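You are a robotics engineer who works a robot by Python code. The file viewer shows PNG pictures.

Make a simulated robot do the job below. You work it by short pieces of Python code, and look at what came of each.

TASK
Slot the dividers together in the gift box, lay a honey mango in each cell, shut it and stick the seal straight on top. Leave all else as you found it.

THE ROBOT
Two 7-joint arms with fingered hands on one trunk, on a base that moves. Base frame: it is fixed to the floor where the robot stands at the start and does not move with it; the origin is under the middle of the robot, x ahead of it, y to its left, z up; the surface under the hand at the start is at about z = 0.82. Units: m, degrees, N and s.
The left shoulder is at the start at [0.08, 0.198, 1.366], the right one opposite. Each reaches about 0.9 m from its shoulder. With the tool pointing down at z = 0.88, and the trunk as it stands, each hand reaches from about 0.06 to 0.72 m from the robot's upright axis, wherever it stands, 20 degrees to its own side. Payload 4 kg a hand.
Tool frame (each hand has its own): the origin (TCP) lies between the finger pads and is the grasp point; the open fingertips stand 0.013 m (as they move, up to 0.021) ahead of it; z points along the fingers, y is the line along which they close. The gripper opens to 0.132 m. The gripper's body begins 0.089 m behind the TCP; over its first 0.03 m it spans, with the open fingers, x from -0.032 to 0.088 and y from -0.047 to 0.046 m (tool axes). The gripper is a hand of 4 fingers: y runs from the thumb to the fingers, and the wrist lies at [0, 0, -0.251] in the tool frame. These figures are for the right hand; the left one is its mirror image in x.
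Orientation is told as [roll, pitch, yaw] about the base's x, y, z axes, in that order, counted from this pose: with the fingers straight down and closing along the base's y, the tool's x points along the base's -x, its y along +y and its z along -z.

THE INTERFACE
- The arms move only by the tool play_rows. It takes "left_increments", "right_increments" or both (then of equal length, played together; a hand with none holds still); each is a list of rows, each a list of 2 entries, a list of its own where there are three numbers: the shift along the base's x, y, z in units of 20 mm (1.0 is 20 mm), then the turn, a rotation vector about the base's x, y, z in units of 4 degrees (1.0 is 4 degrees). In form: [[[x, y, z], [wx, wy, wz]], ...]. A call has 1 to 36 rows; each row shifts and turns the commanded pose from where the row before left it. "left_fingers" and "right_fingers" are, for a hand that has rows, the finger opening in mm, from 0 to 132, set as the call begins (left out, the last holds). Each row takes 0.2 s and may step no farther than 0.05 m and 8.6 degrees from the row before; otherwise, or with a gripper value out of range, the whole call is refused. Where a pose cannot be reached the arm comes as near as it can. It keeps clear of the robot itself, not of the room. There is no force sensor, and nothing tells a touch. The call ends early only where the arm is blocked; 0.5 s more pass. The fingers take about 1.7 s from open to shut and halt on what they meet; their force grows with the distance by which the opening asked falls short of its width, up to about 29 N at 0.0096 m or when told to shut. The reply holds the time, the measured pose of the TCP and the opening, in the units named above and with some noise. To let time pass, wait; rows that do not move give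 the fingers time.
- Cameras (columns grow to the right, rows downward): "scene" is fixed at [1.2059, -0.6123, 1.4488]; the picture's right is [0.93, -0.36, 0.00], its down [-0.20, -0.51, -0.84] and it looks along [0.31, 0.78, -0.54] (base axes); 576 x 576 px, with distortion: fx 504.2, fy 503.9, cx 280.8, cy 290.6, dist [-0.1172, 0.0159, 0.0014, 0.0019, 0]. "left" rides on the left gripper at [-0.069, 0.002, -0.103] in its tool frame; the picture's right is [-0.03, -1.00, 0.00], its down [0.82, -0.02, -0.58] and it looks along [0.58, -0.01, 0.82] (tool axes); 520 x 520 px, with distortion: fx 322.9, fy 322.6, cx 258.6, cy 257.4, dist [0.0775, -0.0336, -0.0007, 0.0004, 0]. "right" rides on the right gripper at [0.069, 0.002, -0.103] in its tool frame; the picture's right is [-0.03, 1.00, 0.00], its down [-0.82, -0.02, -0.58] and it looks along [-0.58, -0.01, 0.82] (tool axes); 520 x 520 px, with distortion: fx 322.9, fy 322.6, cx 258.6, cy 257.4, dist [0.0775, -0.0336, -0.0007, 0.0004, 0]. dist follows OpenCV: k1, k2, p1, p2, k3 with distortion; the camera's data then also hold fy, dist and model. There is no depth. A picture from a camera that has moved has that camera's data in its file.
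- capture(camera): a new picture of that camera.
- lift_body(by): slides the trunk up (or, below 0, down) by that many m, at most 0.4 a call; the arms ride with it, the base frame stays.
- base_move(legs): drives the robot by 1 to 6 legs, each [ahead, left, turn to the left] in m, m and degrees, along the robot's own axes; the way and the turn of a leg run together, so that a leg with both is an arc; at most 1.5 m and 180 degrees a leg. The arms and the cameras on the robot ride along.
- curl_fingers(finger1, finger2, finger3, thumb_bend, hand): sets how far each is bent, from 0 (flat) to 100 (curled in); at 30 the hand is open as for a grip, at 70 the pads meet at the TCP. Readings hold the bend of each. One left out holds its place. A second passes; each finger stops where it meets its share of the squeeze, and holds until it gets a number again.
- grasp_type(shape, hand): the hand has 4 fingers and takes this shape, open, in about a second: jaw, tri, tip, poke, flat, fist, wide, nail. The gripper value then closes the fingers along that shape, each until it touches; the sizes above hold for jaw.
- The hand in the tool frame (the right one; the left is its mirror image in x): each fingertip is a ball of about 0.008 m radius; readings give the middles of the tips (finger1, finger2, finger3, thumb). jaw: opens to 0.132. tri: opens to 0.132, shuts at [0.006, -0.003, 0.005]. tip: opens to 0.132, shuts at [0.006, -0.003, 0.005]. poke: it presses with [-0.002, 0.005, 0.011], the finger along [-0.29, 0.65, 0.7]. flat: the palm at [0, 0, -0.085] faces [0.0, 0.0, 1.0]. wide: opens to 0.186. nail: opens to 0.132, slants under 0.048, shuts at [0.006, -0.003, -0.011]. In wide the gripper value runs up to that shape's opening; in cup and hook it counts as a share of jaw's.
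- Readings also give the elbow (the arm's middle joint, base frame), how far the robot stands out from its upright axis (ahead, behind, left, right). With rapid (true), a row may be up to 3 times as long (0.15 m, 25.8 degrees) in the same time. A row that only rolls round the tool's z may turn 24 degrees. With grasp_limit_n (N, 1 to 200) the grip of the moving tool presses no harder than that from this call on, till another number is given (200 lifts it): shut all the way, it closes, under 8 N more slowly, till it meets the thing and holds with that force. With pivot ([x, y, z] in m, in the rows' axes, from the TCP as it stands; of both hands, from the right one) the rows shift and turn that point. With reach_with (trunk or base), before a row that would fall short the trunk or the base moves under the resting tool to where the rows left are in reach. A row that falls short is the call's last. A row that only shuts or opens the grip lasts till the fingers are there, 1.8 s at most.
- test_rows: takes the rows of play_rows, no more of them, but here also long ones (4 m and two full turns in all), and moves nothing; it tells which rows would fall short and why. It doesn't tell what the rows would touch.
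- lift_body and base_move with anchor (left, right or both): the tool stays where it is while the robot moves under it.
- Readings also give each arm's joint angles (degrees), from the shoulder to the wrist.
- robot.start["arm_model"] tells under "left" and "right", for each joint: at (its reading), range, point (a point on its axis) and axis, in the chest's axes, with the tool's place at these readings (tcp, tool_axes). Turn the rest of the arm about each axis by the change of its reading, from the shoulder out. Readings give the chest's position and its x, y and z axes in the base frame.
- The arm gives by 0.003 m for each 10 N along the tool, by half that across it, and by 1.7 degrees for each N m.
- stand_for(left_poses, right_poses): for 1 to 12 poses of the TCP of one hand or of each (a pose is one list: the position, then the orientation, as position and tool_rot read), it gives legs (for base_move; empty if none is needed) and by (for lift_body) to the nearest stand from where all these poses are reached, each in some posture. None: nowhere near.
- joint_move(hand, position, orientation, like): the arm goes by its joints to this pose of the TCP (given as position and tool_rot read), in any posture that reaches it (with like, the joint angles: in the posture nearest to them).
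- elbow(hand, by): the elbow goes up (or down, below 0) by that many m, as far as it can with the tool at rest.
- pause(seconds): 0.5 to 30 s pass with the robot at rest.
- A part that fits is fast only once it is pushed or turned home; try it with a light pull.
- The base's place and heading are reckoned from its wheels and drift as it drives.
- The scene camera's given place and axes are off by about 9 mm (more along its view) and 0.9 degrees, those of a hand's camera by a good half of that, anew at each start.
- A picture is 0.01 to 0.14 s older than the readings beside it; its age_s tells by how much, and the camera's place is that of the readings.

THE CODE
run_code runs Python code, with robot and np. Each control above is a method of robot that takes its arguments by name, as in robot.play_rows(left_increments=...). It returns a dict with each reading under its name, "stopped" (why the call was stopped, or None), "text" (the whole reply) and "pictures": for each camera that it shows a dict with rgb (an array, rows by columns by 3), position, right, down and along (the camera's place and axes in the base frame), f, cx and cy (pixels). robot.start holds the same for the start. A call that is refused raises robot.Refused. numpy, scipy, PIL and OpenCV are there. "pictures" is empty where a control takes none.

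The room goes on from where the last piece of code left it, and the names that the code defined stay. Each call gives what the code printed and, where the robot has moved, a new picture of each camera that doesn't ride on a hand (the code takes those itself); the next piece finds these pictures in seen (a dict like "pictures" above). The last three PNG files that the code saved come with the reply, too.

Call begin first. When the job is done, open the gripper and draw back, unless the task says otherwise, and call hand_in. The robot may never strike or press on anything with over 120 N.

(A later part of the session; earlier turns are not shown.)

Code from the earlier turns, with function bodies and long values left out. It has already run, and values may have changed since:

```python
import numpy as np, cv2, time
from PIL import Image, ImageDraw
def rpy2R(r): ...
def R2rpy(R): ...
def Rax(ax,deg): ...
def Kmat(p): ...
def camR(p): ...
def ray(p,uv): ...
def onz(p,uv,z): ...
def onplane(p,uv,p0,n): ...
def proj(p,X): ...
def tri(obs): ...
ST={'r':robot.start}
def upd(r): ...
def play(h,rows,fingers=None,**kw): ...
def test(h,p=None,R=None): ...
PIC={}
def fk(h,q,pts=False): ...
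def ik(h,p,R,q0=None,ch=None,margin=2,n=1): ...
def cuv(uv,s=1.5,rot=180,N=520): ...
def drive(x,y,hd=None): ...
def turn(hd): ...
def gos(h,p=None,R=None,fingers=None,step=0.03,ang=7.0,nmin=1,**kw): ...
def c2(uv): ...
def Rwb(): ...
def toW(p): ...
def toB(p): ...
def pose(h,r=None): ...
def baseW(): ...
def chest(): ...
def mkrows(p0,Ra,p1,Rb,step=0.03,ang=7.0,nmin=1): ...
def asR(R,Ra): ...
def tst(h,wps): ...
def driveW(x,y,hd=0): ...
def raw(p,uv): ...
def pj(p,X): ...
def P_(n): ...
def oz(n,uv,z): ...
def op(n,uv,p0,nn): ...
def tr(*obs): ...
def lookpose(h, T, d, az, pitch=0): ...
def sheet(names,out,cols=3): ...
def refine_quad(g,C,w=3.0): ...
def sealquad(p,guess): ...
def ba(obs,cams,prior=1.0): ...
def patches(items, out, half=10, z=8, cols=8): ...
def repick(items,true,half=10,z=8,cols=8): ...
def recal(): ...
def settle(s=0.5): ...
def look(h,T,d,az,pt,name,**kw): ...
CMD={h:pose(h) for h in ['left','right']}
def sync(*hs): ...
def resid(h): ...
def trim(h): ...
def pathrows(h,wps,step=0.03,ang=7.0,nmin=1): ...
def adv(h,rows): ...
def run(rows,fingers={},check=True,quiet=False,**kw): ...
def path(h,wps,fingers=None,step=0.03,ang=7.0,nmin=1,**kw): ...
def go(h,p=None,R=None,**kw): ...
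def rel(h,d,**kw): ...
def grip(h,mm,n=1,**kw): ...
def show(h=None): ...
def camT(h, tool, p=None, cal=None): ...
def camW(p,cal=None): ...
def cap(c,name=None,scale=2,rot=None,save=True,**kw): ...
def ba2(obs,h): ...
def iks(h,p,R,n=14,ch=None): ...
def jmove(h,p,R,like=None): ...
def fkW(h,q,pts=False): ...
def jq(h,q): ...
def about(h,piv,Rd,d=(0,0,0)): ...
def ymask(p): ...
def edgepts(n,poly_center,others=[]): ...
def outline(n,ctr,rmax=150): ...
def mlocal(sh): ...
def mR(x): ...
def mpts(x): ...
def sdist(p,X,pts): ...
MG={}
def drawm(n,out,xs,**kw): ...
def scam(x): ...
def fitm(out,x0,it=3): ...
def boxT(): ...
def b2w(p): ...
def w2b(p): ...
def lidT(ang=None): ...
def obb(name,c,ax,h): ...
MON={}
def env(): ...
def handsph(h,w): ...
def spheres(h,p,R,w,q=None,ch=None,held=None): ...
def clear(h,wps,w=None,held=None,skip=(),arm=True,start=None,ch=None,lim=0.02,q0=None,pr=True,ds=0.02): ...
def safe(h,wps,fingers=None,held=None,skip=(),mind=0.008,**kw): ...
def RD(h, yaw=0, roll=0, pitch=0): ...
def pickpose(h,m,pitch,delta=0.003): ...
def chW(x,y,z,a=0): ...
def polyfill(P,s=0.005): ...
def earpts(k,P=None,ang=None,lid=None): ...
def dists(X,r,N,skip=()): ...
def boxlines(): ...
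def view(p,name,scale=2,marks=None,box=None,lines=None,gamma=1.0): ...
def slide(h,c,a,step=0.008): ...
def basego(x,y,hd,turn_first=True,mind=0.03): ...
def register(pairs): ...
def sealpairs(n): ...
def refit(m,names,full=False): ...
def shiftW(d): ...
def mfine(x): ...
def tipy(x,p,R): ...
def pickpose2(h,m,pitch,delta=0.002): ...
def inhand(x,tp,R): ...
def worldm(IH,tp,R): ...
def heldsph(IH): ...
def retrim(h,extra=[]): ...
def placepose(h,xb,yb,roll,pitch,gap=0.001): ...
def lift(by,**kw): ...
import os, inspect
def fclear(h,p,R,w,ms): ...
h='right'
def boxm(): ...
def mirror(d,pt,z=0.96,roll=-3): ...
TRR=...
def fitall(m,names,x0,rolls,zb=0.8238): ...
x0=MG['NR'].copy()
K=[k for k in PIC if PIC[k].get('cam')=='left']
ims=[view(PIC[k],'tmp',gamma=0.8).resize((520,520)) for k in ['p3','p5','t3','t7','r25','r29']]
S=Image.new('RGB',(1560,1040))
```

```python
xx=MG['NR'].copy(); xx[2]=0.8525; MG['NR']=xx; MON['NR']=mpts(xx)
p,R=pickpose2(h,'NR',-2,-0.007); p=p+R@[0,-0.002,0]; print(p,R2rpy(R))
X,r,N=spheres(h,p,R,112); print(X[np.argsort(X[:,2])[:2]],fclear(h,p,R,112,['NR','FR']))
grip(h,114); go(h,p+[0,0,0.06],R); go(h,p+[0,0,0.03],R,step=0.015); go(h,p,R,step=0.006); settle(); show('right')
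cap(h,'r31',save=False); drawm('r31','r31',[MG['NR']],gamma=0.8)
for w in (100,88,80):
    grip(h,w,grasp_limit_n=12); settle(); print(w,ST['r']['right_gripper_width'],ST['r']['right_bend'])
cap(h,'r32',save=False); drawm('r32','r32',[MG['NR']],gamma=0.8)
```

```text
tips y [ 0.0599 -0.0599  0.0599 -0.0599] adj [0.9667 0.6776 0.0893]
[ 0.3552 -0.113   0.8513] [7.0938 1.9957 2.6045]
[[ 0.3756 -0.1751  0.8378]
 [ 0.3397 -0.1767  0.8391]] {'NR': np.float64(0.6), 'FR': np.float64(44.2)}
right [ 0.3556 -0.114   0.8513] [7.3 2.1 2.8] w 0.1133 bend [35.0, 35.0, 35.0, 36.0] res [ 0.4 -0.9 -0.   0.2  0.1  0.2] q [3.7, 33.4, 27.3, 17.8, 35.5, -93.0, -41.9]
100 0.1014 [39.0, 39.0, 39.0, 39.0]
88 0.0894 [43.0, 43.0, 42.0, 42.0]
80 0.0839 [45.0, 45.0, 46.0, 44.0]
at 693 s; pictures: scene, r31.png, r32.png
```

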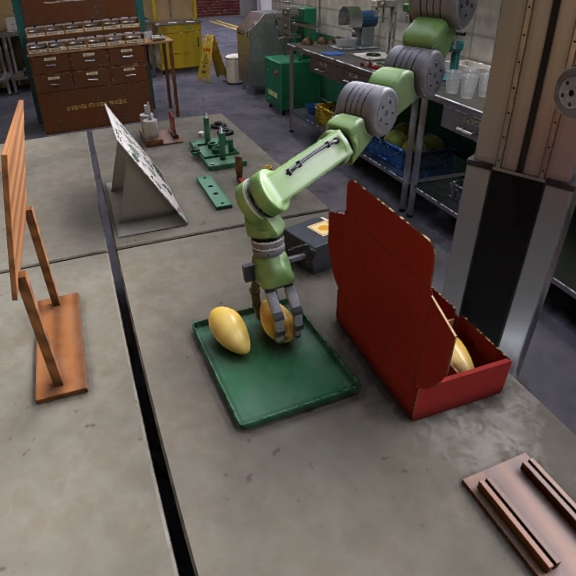

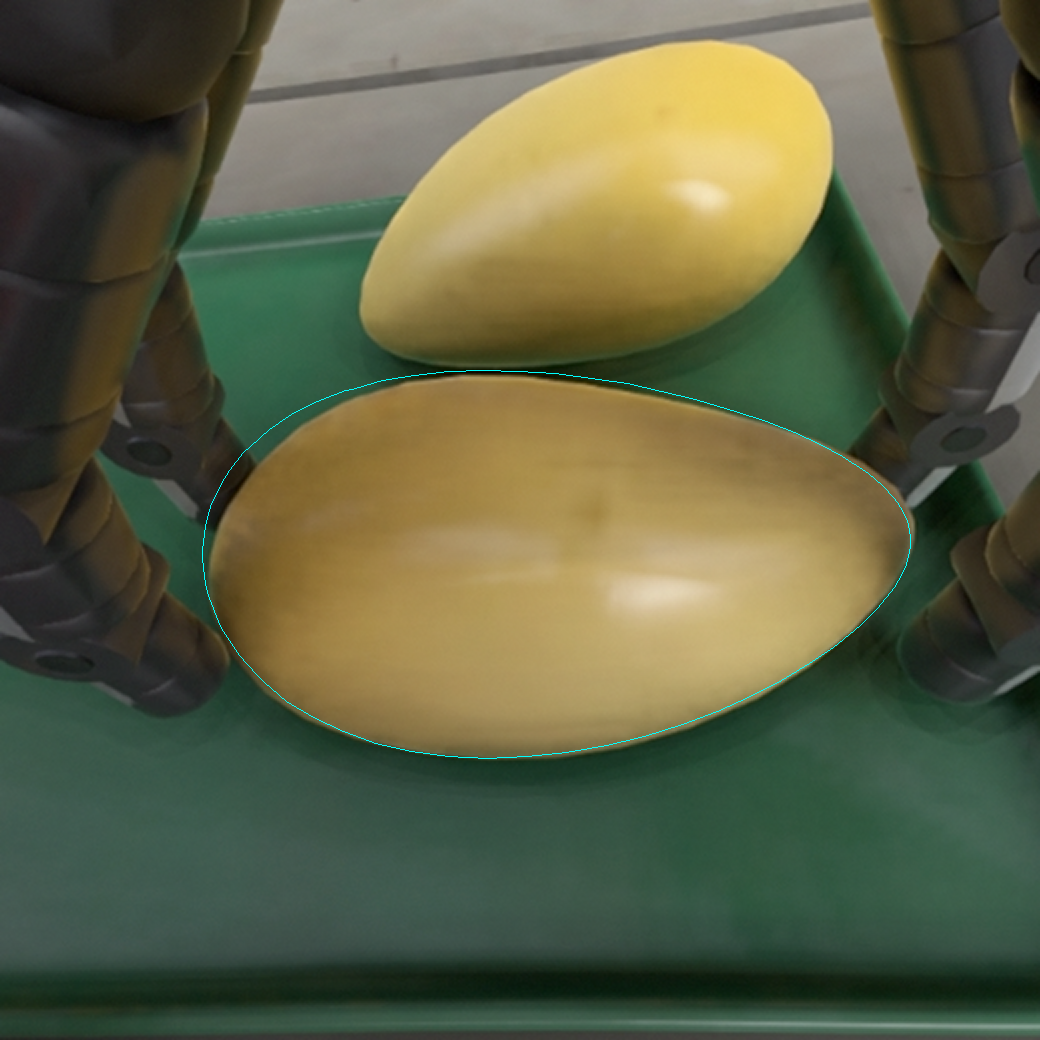

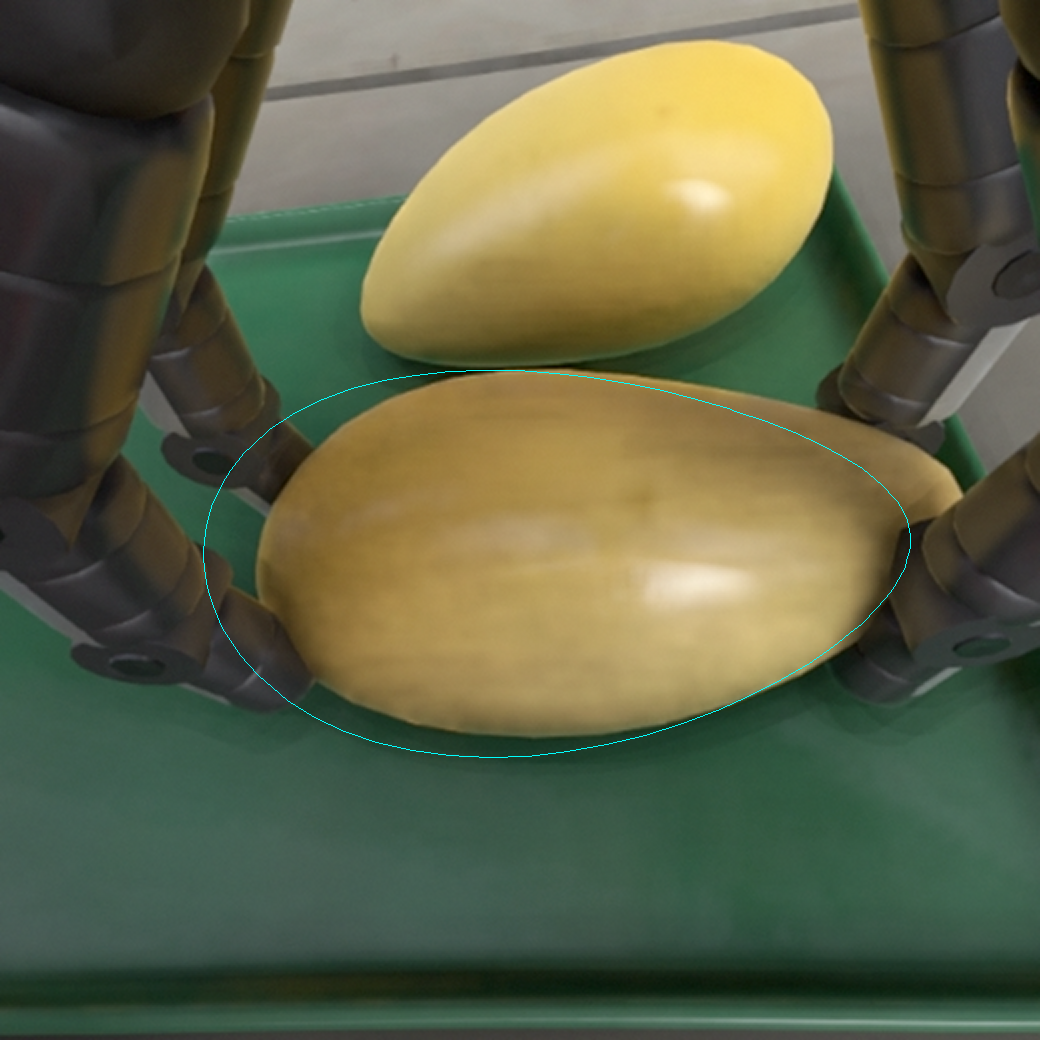

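```python
rel(h,[0,0,0.010],step=0.002); settle(1.5); show('right')
cap(h,'r33',save=False)
def blend(a,b,out):
    A=np.array(view(PIC[a],out,gamma=0.8)).astype(float); B=np.array(view(PIC[b],out,gamma=0.8)).astype(float); Image.fromarray(((A+B)/2).astype(np.uint8)).save(out+'.png')
blend('r32','r33','r33')
```

```text
right [ 0.356  -0.1135  0.8611] [7.3 2.1 2.8] w 0.0834 bend [45.0, 45.0, 47.0, 44.0] res [ 0.7 -0.5 -0.2  0.2  0.1  0.2] q [3.7, 32.0, 30.1, 18.1, 36.4, -95.1, -40.8]
at 696 s; pictures: scene, r33.png
```

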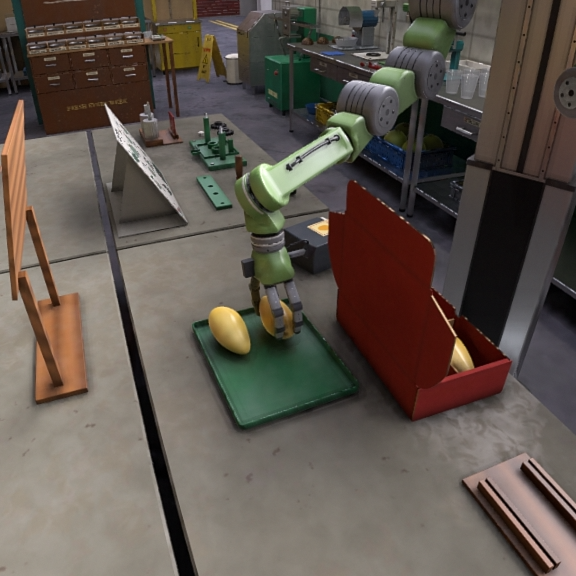

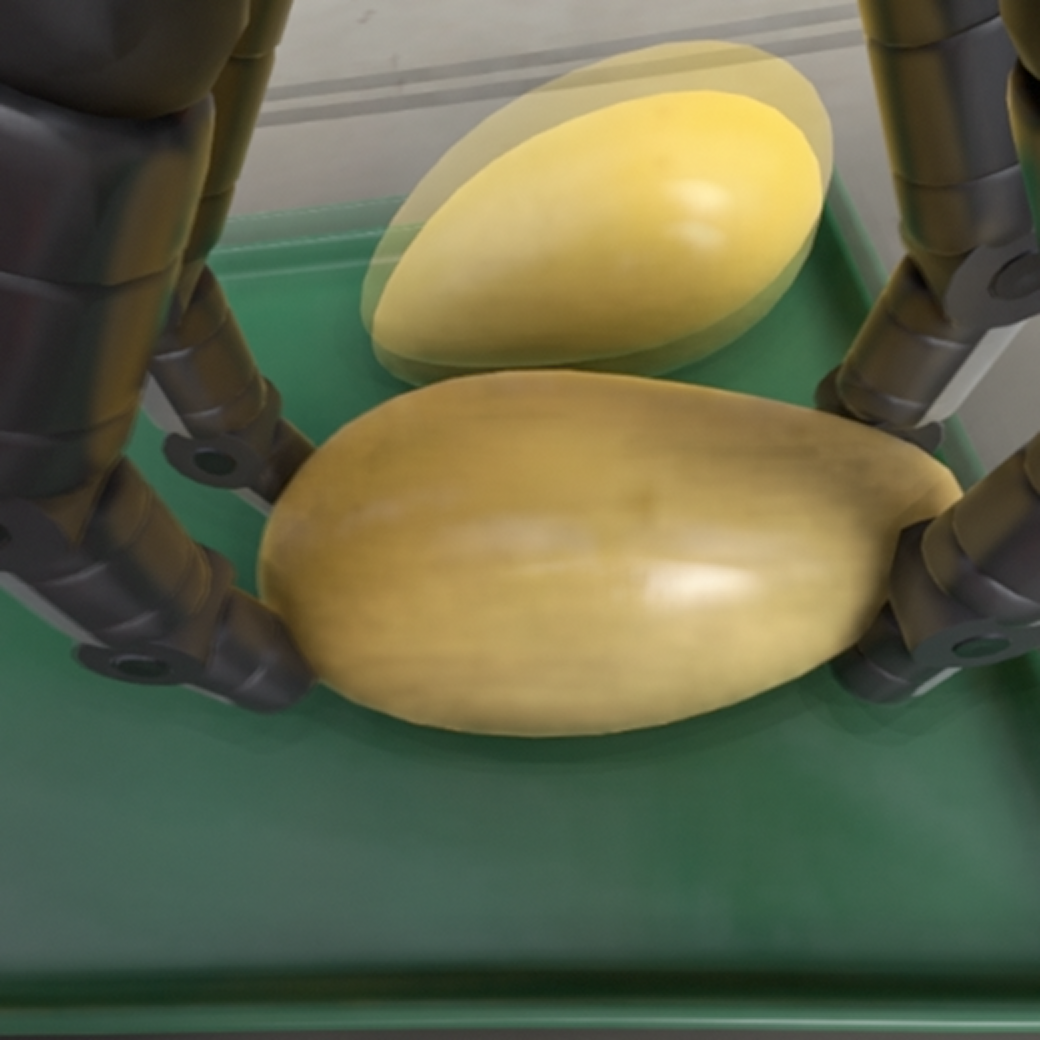

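```python
for d in ([0,0,0.02],[0,0,-0.02],[0.0,0.02,0],[0,-0.02,0],[-0.015,0,0],[0.015,0,0]): rel(h,d,step=0.03)
settle(5); show('right'); cap(h,'r34',save=False); blend('r33','r34','r34')
x0=MG['NR'].copy(); x0[1]-=0.008; x0[4]=2
xg=fitall('NR',['r32'],x0,(-20,70)); drawm('r32','r32',[xg],gamma=0.8); IH=inhand(xg,*PIC['r32']['best']); print(IH[0],IH[1][:,0])
Q=(mfine(xg)-PIC['r32']['best'][0])@PIC['r32']['best'][1]; print(Q.min(0),Q.max(0))
```

```text
right [ 0.356  -0.1117  0.8614] [7.3 2.1 2.8] w 0.0825 bend [46.0, 45.0, 47.0, 44.0] res [0.8 1.3 0.1 0.2 0.1 0.2] q [3.6, 32.1, 30.4, 17.5, 36.2, -94.7, -40.9]
-20 2.28 [ 0.357  -0.1191  0.8532  4.9572  3.4152 87.1893  0.0612  0.0335  0.0279  0.2418 -0.0449  0.0001  0.0006]
70 2.27 [ 0.3508 -0.1166  0.8603 70.237   9.5166 85.0446  0.0605  0.0327  0.029   0.2346 -0.1065 -0.0073  0.0011]
[ 0.0053 -0.0016 -0.0089] [-0.1379  0.9495  0.2818]
[-0.0275 -0.0617 -0.0408] [0.0345 0.0547 0.0307]
at 706 s; pictures: scene, r34.png, r32.png
```

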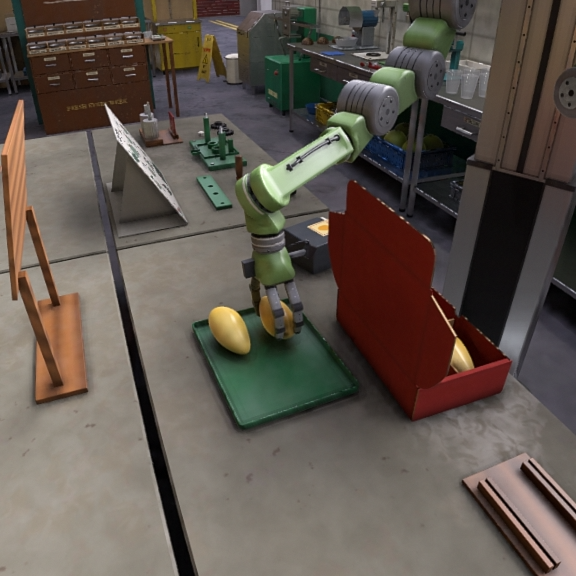

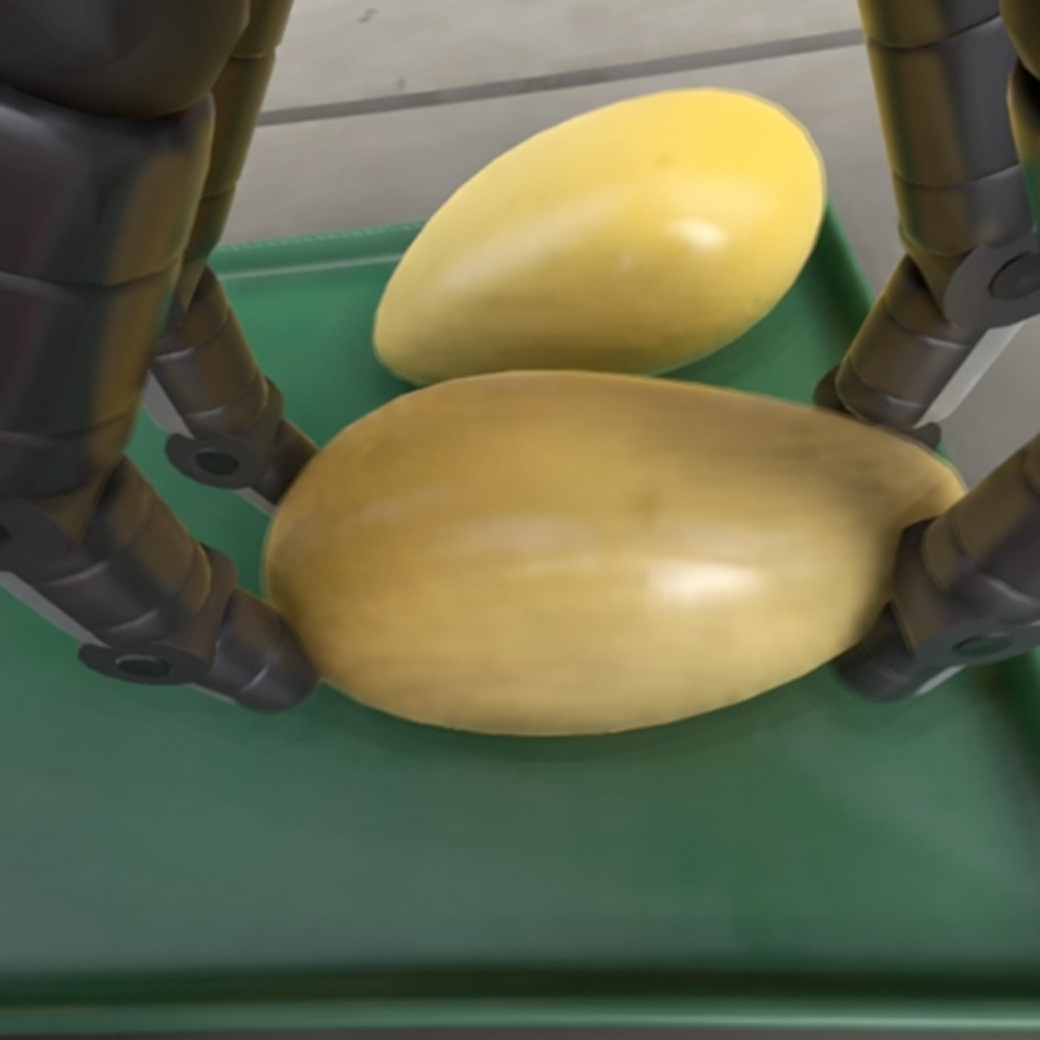

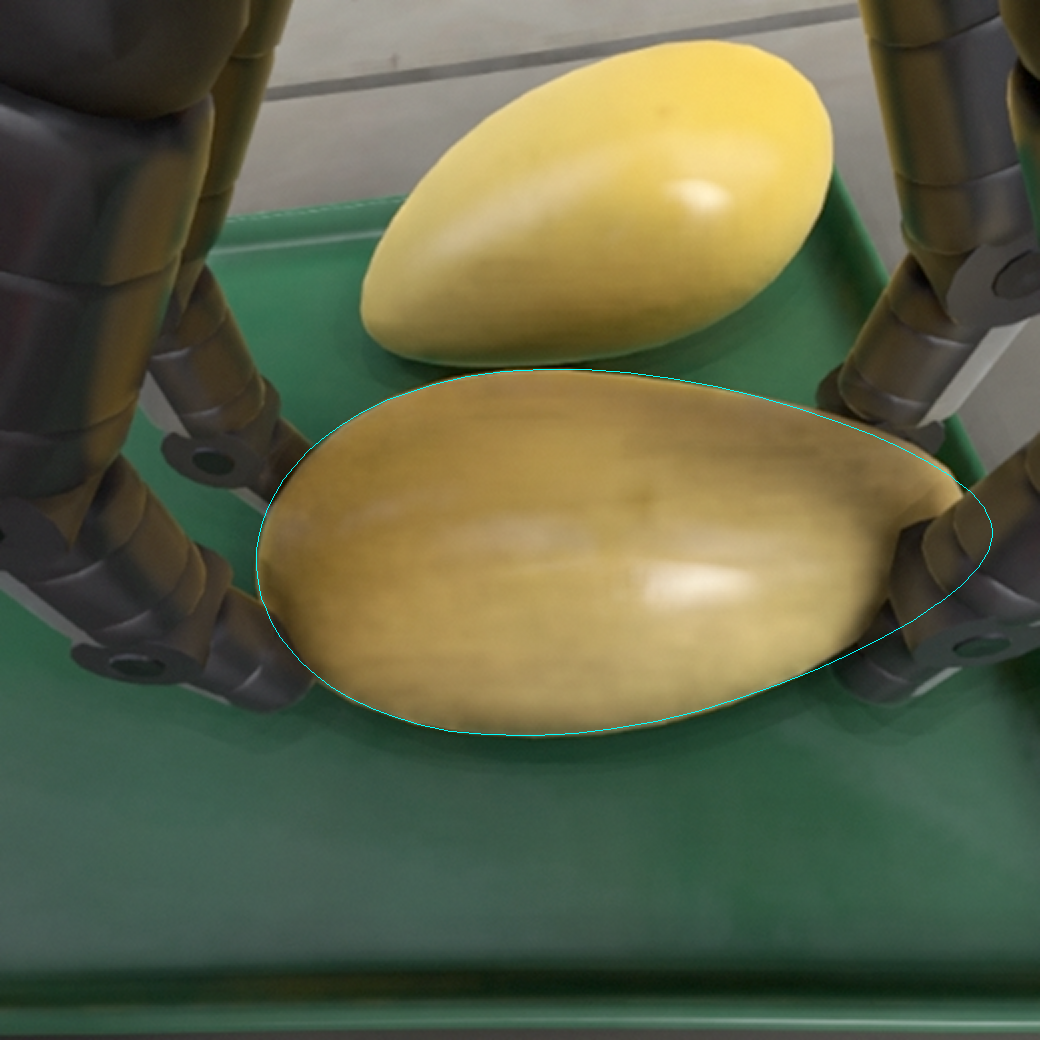

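```python
grip(h,74,grasp_limit_n=10); settle(1); show('right')
xg=np.array([0.3565,-0.1195,0.8537,5,3.4,87.5,0.0612,0.0335,0.029,0.2418,-0.0449,0.0001,0.0006]); IH=inhand(xg,*PIC['r32']['best']); HS=heldsph(IH); print(IH[0],IH[1][:,0])
MON.pop('NR',None)
for roll in (-4,-7,-9):
  for yb in (-0.062,-0.064,-0.066):
    pp,RP=placepose(h,0.043,yb,roll,12); print(roll,yb,end=' ')
    clear(h,[(pp-RP[:,2]*0.0+[0,0,0.09],RP),(pp,RP)],84,HS,start=(pp+[0,0,0.1],RP),skip=('table',),ds=0.005,arm=False)
P=w2b(mfine(worldm(IH,pp,RP))); print(P.min(0),P.max(0))
pu=CMD[h][0].copy(); pu[2]=0.96
WC=[(pu,CMD[h][1]),((0.345,-0.22,0.96),RD(h,2,-6,-3))]+TRR[1:]
print(tst(h,WC)); clear(h,WC,84,HS,skip=('tray','table'),lim=0.03)
```

```text
right [ 0.356  -0.1117  0.8614] [7.3 2.1 2.8] w 0.0825 bend [46.0, 45.0, 47.0, 44.0] res [0.8 1.3 0.1 0.2 0.1 0.2] q [3.6, 32.1, 30.4, 17.5, 36.2, -94.7, -40.9]
[-0.0005 -0.0055 -0.003 ] [-0.0931  0.9792  0.1804]
-4 -0.062 right near {'wallB': (12, 'load', 1), 'wallR': (8, 'finger', 1), 'divL': (5, 'finger', 1), 'divS': (0, 'finger', 1), 'lid': (11, 'load', 1), 'front': (15, 'bump', 0), 'FL': (7, 'finger', 1)} 
-4 -0.064 right near {'wallB': (12, 'load', 1), 'wallR': (6, 'finger', 1), 'divL': (5, 'finger', 1), 'divS': (2, 'finger', 1), 'lid': (11, 'load', 1), 'front': (15, 'bump', 0), 'FL': (9, 'finger', 1)} 
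-4 -0.066 right near {'wallB': (12, 'load', 1), 'wallR': (4, 'finger', 1), 'divL': (6, 'finger', 1), 'divS': (4, 'finger', 1), 'lid': (11, 'load', 1), 'front': (15, 'bump', 0), 'FL': (11, 'finger', 1)} 
-7 -0.062 right near {'wallB': (12, 'load', 1), 'wallR': (5, 'finger', 1), 'divL': (5, 'finger', 1), 'divS': (1, 'finger', 1), 'lid': (11, 'load', 1), 'front': (16, 'bump', 0), 'FL': (9, 'finger', 1)} 
-7 -0.064 right near {'wallB': (12, 'load', 1), 'wallR': (3, 'finger', 1), 'divL': (5, 'finger', 1), 'divS': (3, 'finger', 1), 'lid': (11, 'load', 1), 'front': (16, 'bump', 0), 'FL': (11, 'finger', 1)} 
-7 -0.066 right near {'wallB': (12, 'load', 1), 'wallR': (1, 'finger', 1), 'divL': (5, 'finger', 1), 'divS': (5, 'finger', 1), 'lid': (11, 'load', 1), 'front': (16, 'bump', 0), 'FL': (13, 'finger', 1)} 
-9 -0.062 right near {'wallB': (12, 'load', 1), 'wallR': (3, 'finger', 1), 'divL': (4, 'finger', 1), 'divS': (2, 'finger', 1), 'lid': (11, 'load', 1), 'front': (16, 'bump', 0), 'FL': (11, 'finger', 1)} 
-9 -0.064 right near {'wallB': (12, 'load', 1), 'wallR': (1, 'finger', 1), 'divL': (5, 'finger', 1), 'divS': (4, 'finger', 1), 'lid': (11, 'load', 1), 'front': (16, 'bump', 0), 'FL': (12, 'finger', 1)} 
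-9 -0.066 right near {'wallB': (12, 'load', 1), 'wallR': (-1, 'finger', 1), 'divL': (5, 'finger', 1), 'divS': (6, 'finger', 1), 'lid': (11, 'load', 1), 'front': (16, 'bump', 0), 'FL': (14, 'finger', 1)} 
[ 0.0087 -0.1334  0.8235] [ 0.0781 -0.0117  0.8832]
every row is in reach
right near {'earR': (27, 'bump', 5)}
at 707 s; pictures: scene
```

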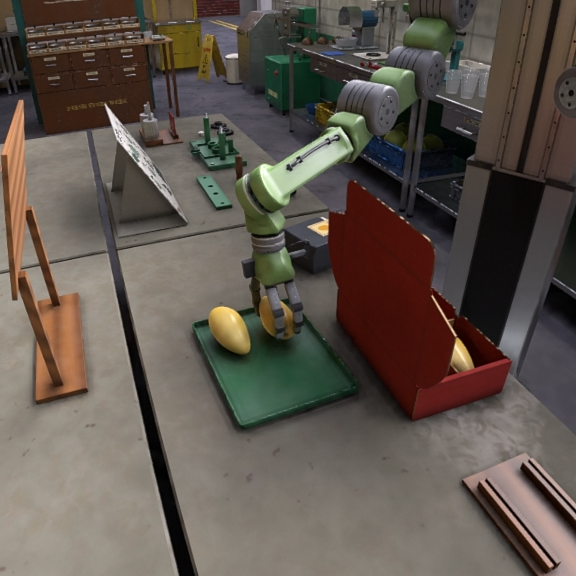

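```python
pp,RP=placepose(h,0.044,-0.065,-4,12)
ph=pp+[-0.012,0,0.095]
W2=WC+[((0.135,-0.04,0.955),RD(h,-1.5,-4,4)),(ph,RP)]
print(tst(h,W2)); safe(h,W2,held=HS,skip=('tray','table'),step=0.018,ang=4); settle(); show('right')
cap(h,'r35',lines=boxlines(),gamma=0.75); blend('r34','r35','cmp')
```

```text
every row is in reach
right near {} 
right [ 0.1729 -0.0315  0.9464] [  3.9 -11.9  -2. ] w 0.0818 bend [46.0, 46.0, 47.0, 44.0] res [ 1.2 -1.  -0.7 -0.2  0.1  0.3] q [-23.8, -17.4, 72.1, 48.2, 29.9, -113.0, 0.0]
at 718 s; pictures: scene, r35.png, cmp.png
```

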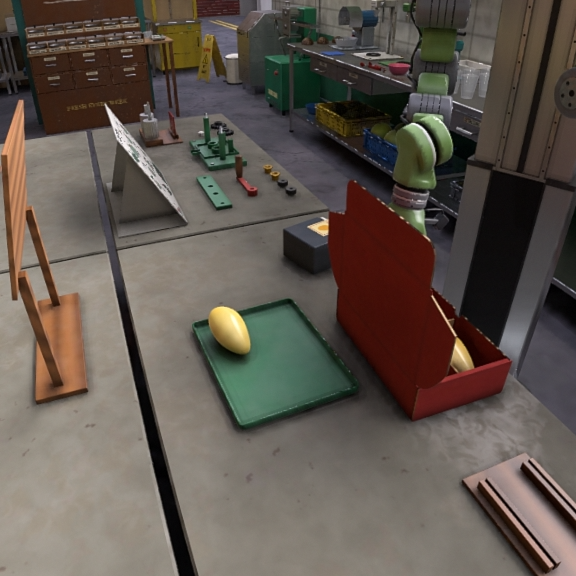

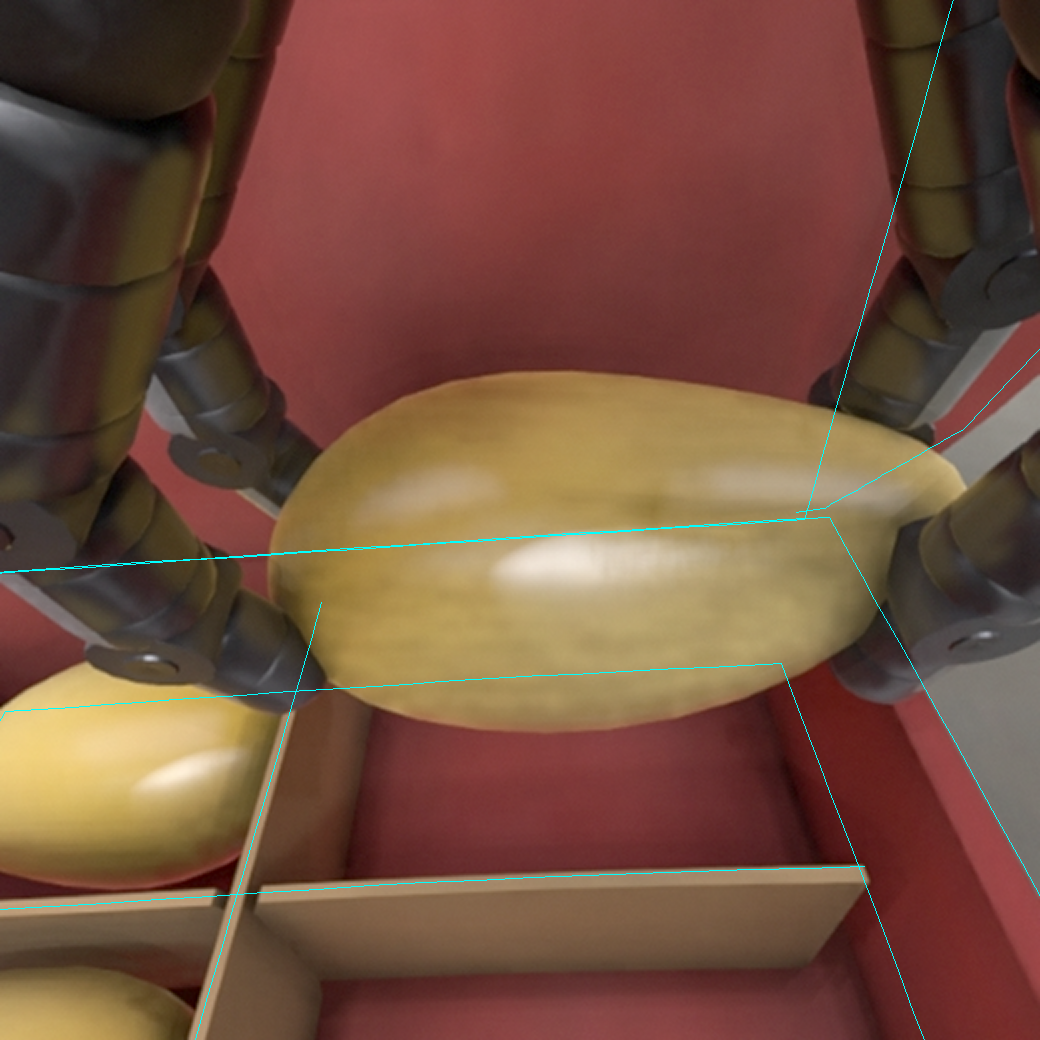

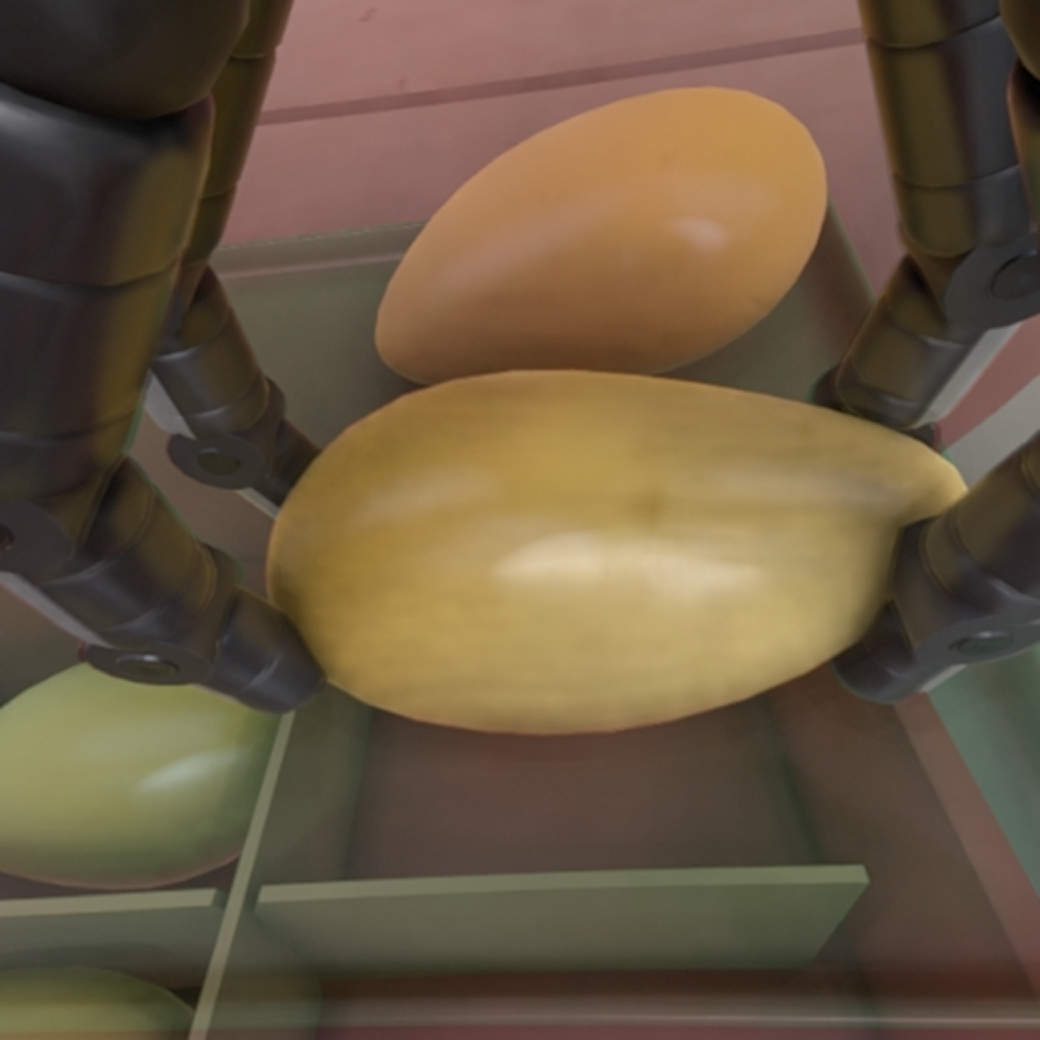

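```python
pp=pp+[-0.001,0.001,0]
path(h,[(pp+[-0.001,0,0.065],RP),(pp+[0,0,0.022],RP)],step=0.005); settle(); show('right'); cap(h,'r36',lines=boxlines(),gamma=0.75)
```

```text
right [ 0.1835 -0.0302  0.8743] [  3.9 -11.9  -2. ] w 0.0815 bend [46.0, 46.0, 47.0, 44.0] res [ 0.8 -0.7  0.2 -0.2  0.1  0.3] q [-22.9, -12.1, 60.5, 44.6, 23.5, -99.4, -6.3]
at 723 s; pictures: scene, r36.png
```

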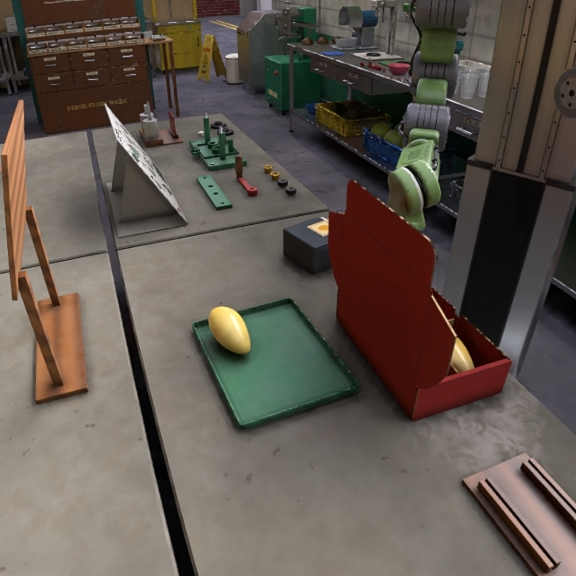

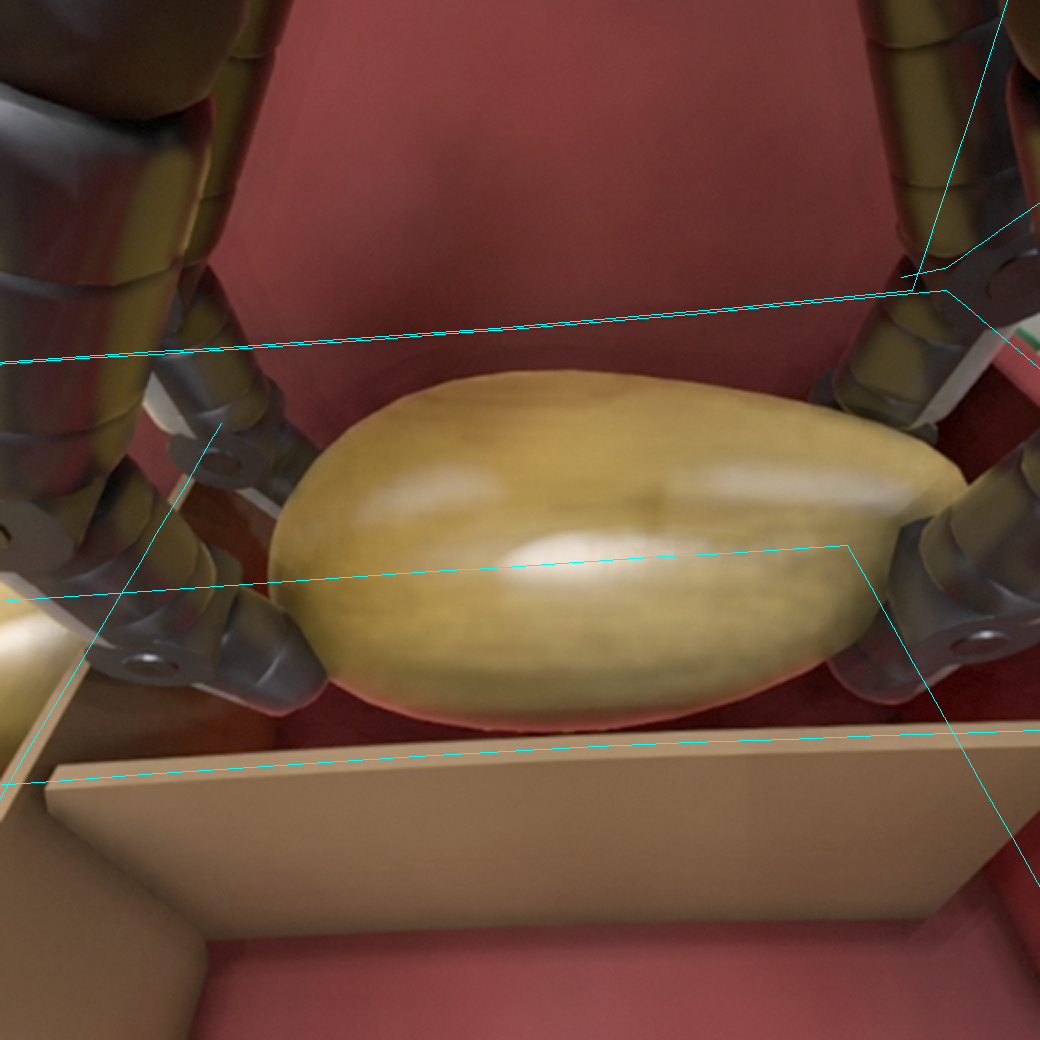

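```python
go(h,pp+[0,0,-0.001],RP,step=0.003); settle(); cap(h,'r37',save=False); blend('r36','r37','cmp')
for w in (90,99):
    grip(h,w); settle(); print(w,ST['r']['right_gripper_width'],ST['r']['right_bend'])
show('right'); cap(h,'r38',lines=boxlines(),gamma=0.75);
```

```text
90 0.0919 [44.0, 43.0, 43.0, 41.0]
99 0.0988 [40.0, 40.0, 40.0, 40.0]
right [ 0.1834 -0.0289  0.8506] [  3.9 -11.7  -2. ] w 0.0988 bend [40.0, 40.0, 40.0, 40.0] res [ 0.7  0.6 -0.5 -0.2  0.3  0.3] q [-22.9, -10.4, 57.0, 43.2, 21.5, -95.2, -7.7]
at 729 s; pictures: scene, cmp.png, r38.png
```

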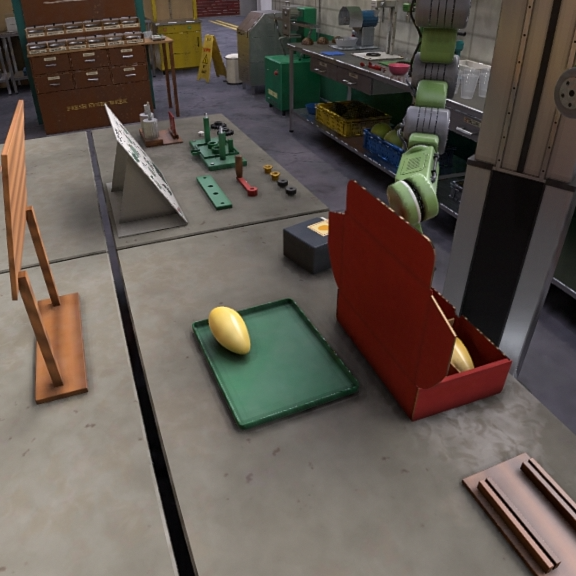

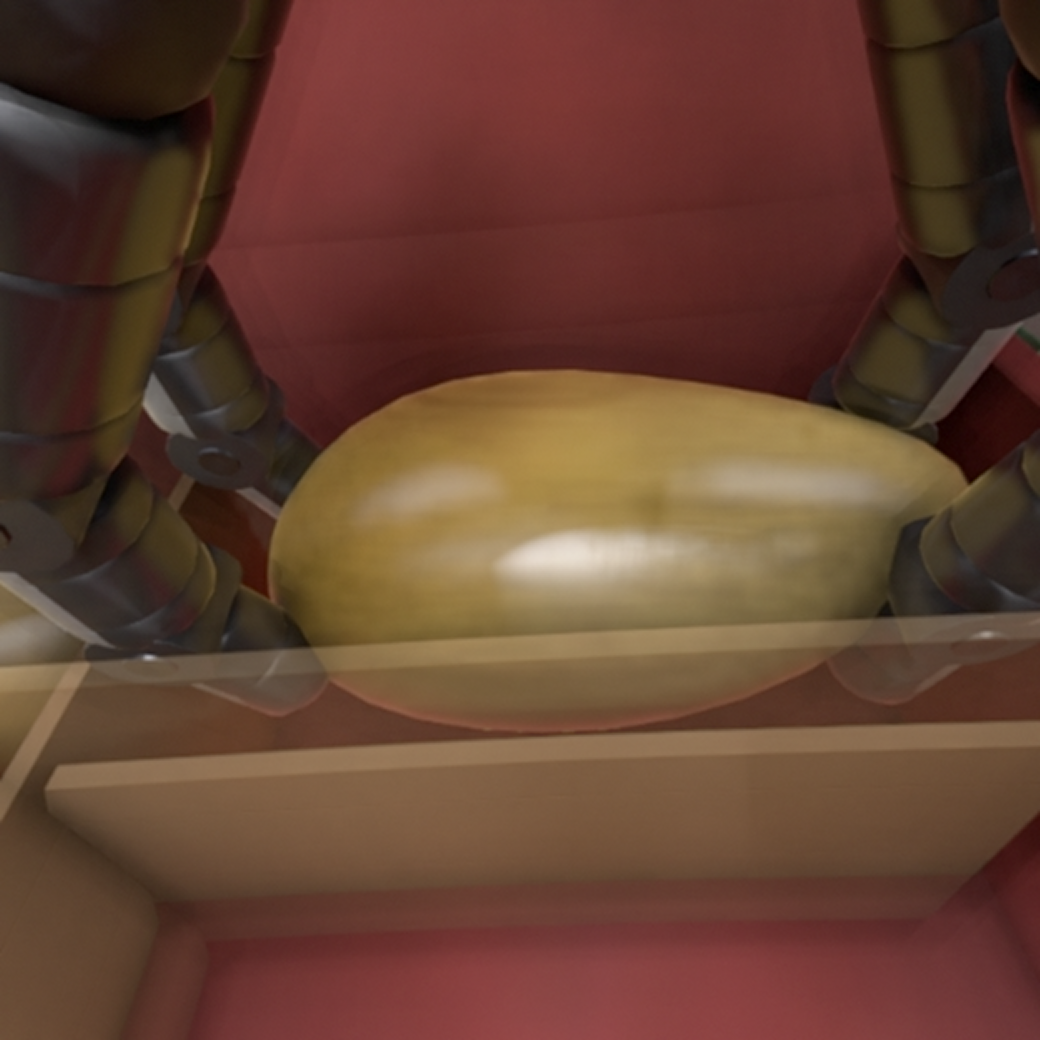

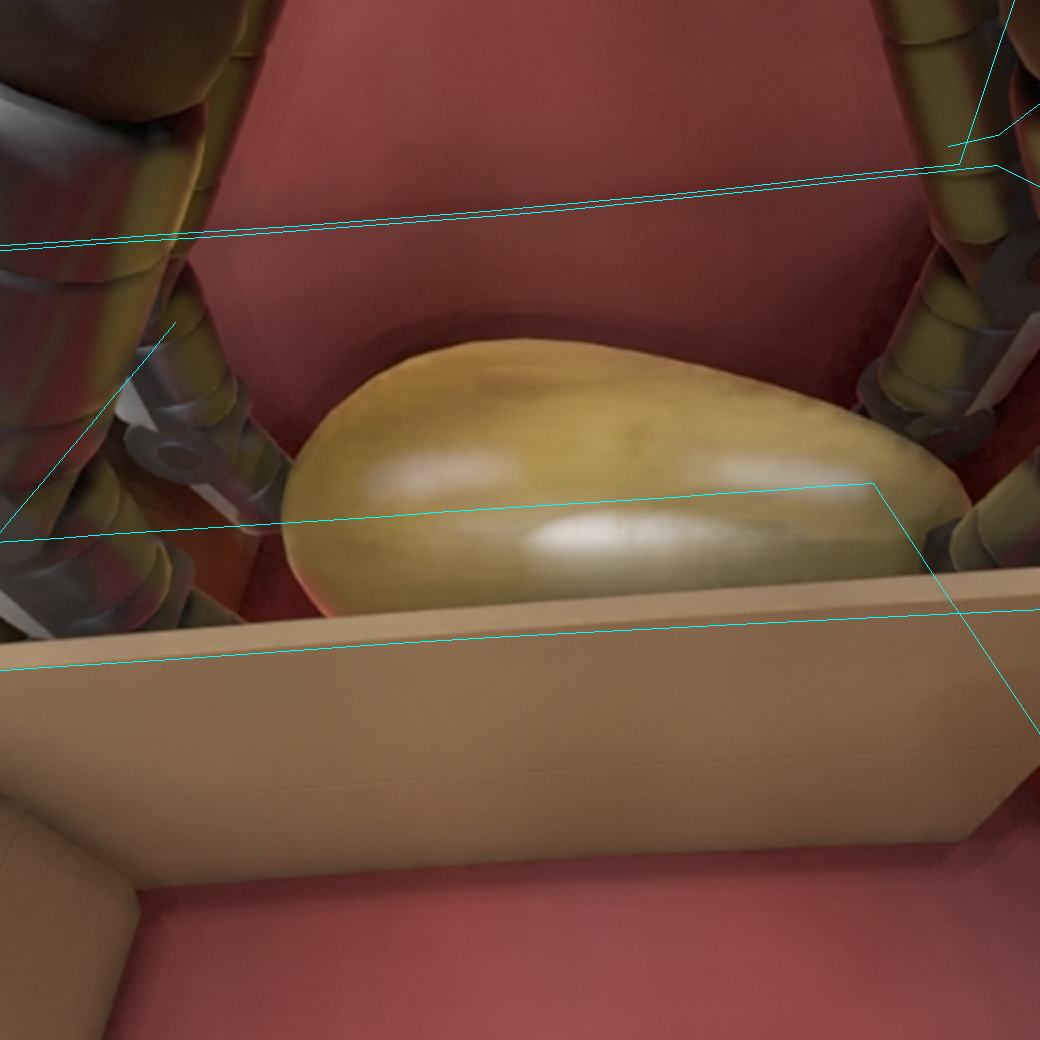

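```python
rel(h,[0,0,0.012],step=0.002); settle(); cap(h,'r39',gamma=0.75)
rel(h,[0,0,0.012],step=0.002); settle(); cap(h,'r40',gamma=0.75); show('right')
```

```text
right [ 0.1835 -0.0308  0.8733] [  4.  -11.8  -2.2] w 0.0985 bend [40.0, 40.0, 40.0, 40.0] res [ 0.8 -1.3 -1.8 -0.1  0.2  0.1] q [-22.8, -12.2, 60.7, 44.5, 23.5, -99.4, -6.4]
at 734 s; pictures: scene, r39.png, r40.png
```

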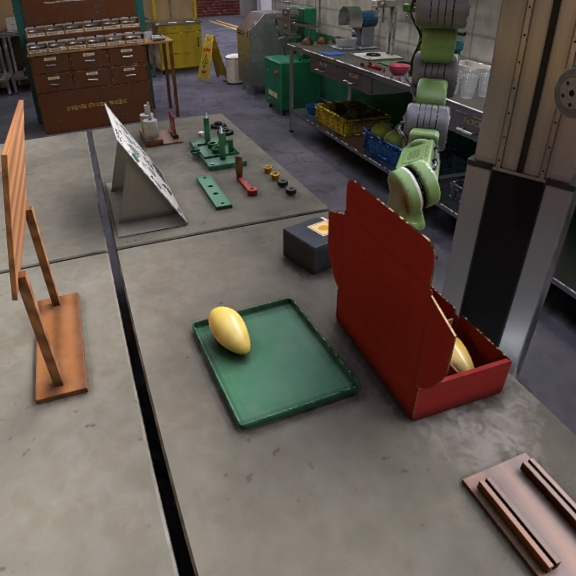

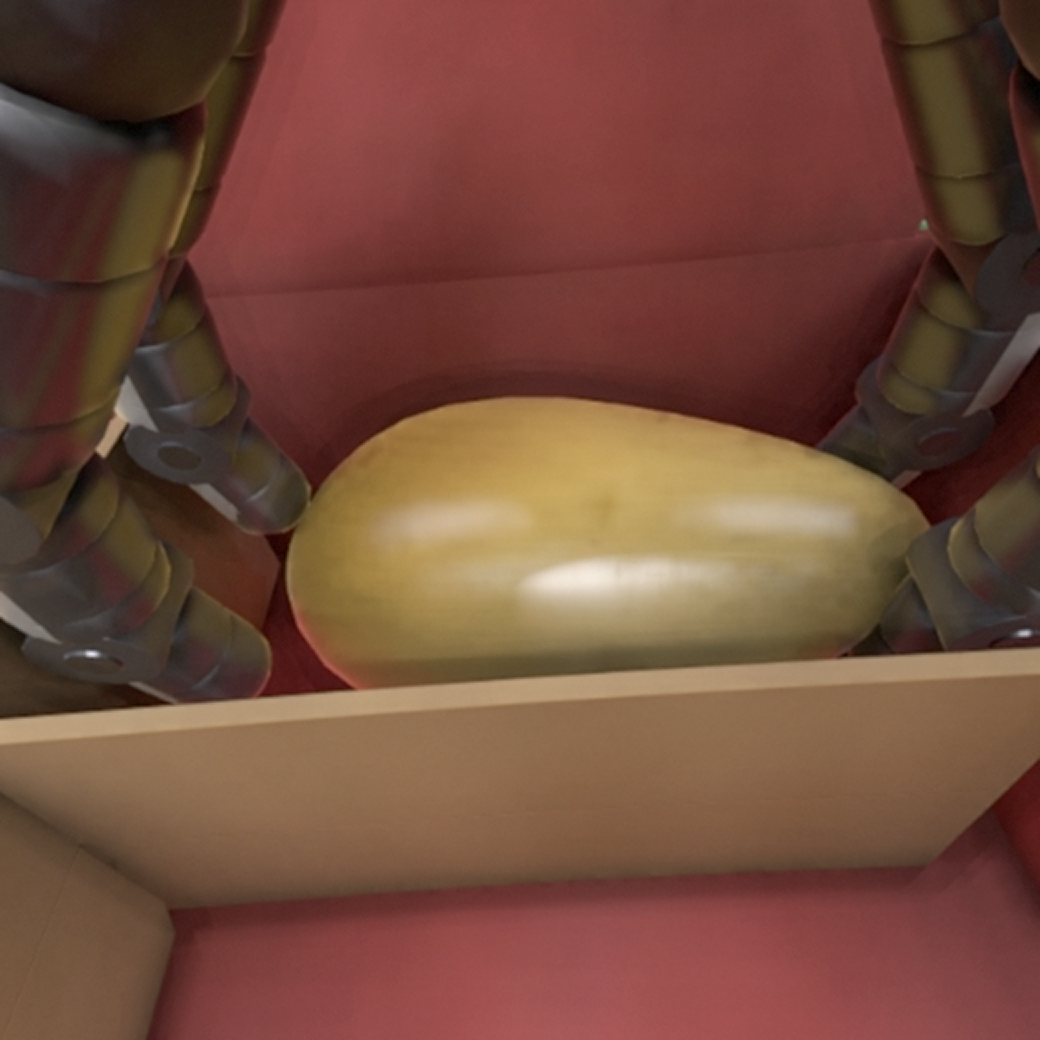

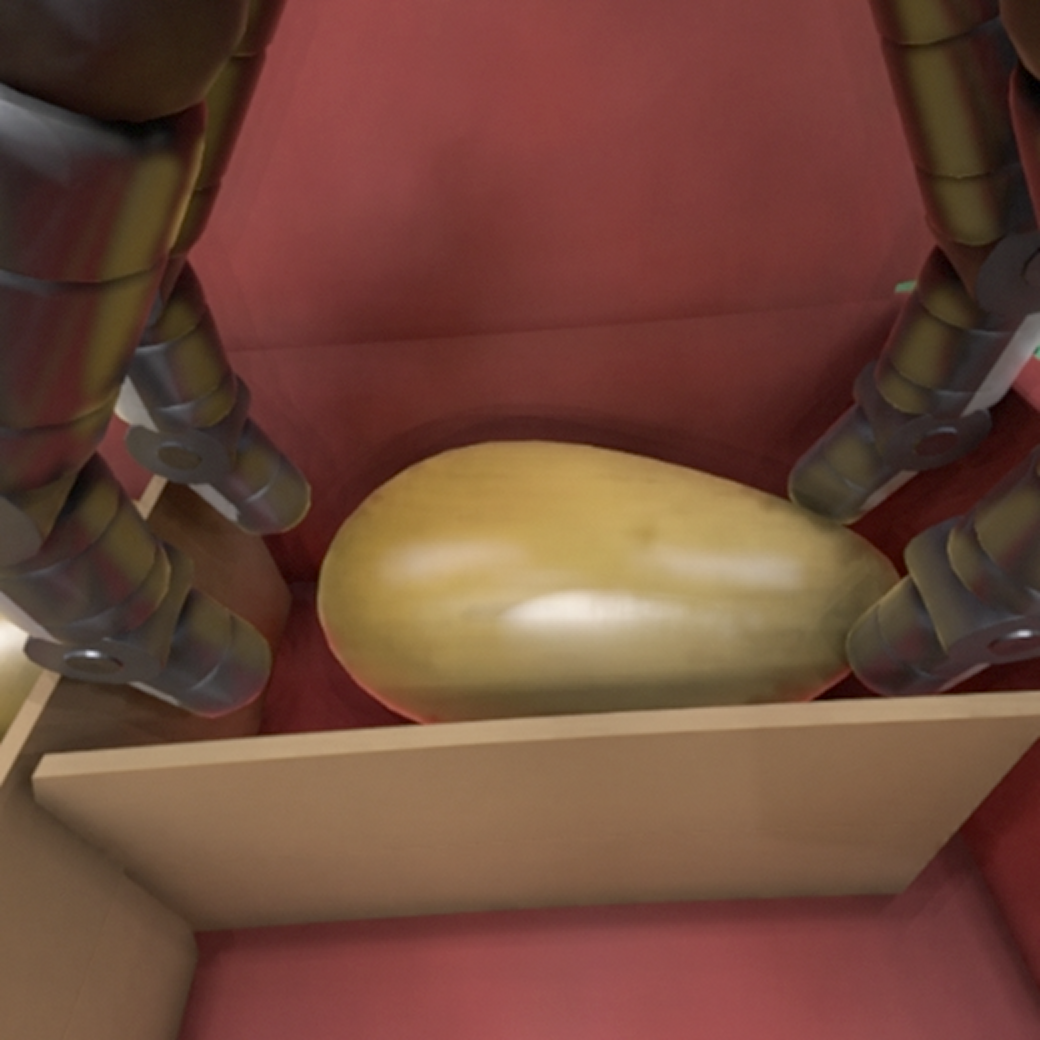

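```python
rel(h,[-0.002,0,0.05],step=0.006); safe(h,[((0.125,-0.0,0.965),RD(h,-1.5))]); grip(h,132); settle(); show('right'); cap(h,'r41',lines=boxlines(),gamma=0.75);
```

```text
right near {} 
right [ 0.1266 -0.0009  0.9649] [ 0.   0.3 -1.5] w 0.1322 bend [30.0, 29.0, 30.0, 30.0] res [ 1.6 -0.9 -0.1  0.   0.3 -0. ] q [-26.7, -7.5, 76.2, 32.3, 44.7, -126.0, 11.0]
at 739 s; pictures: scene, r41.png
```

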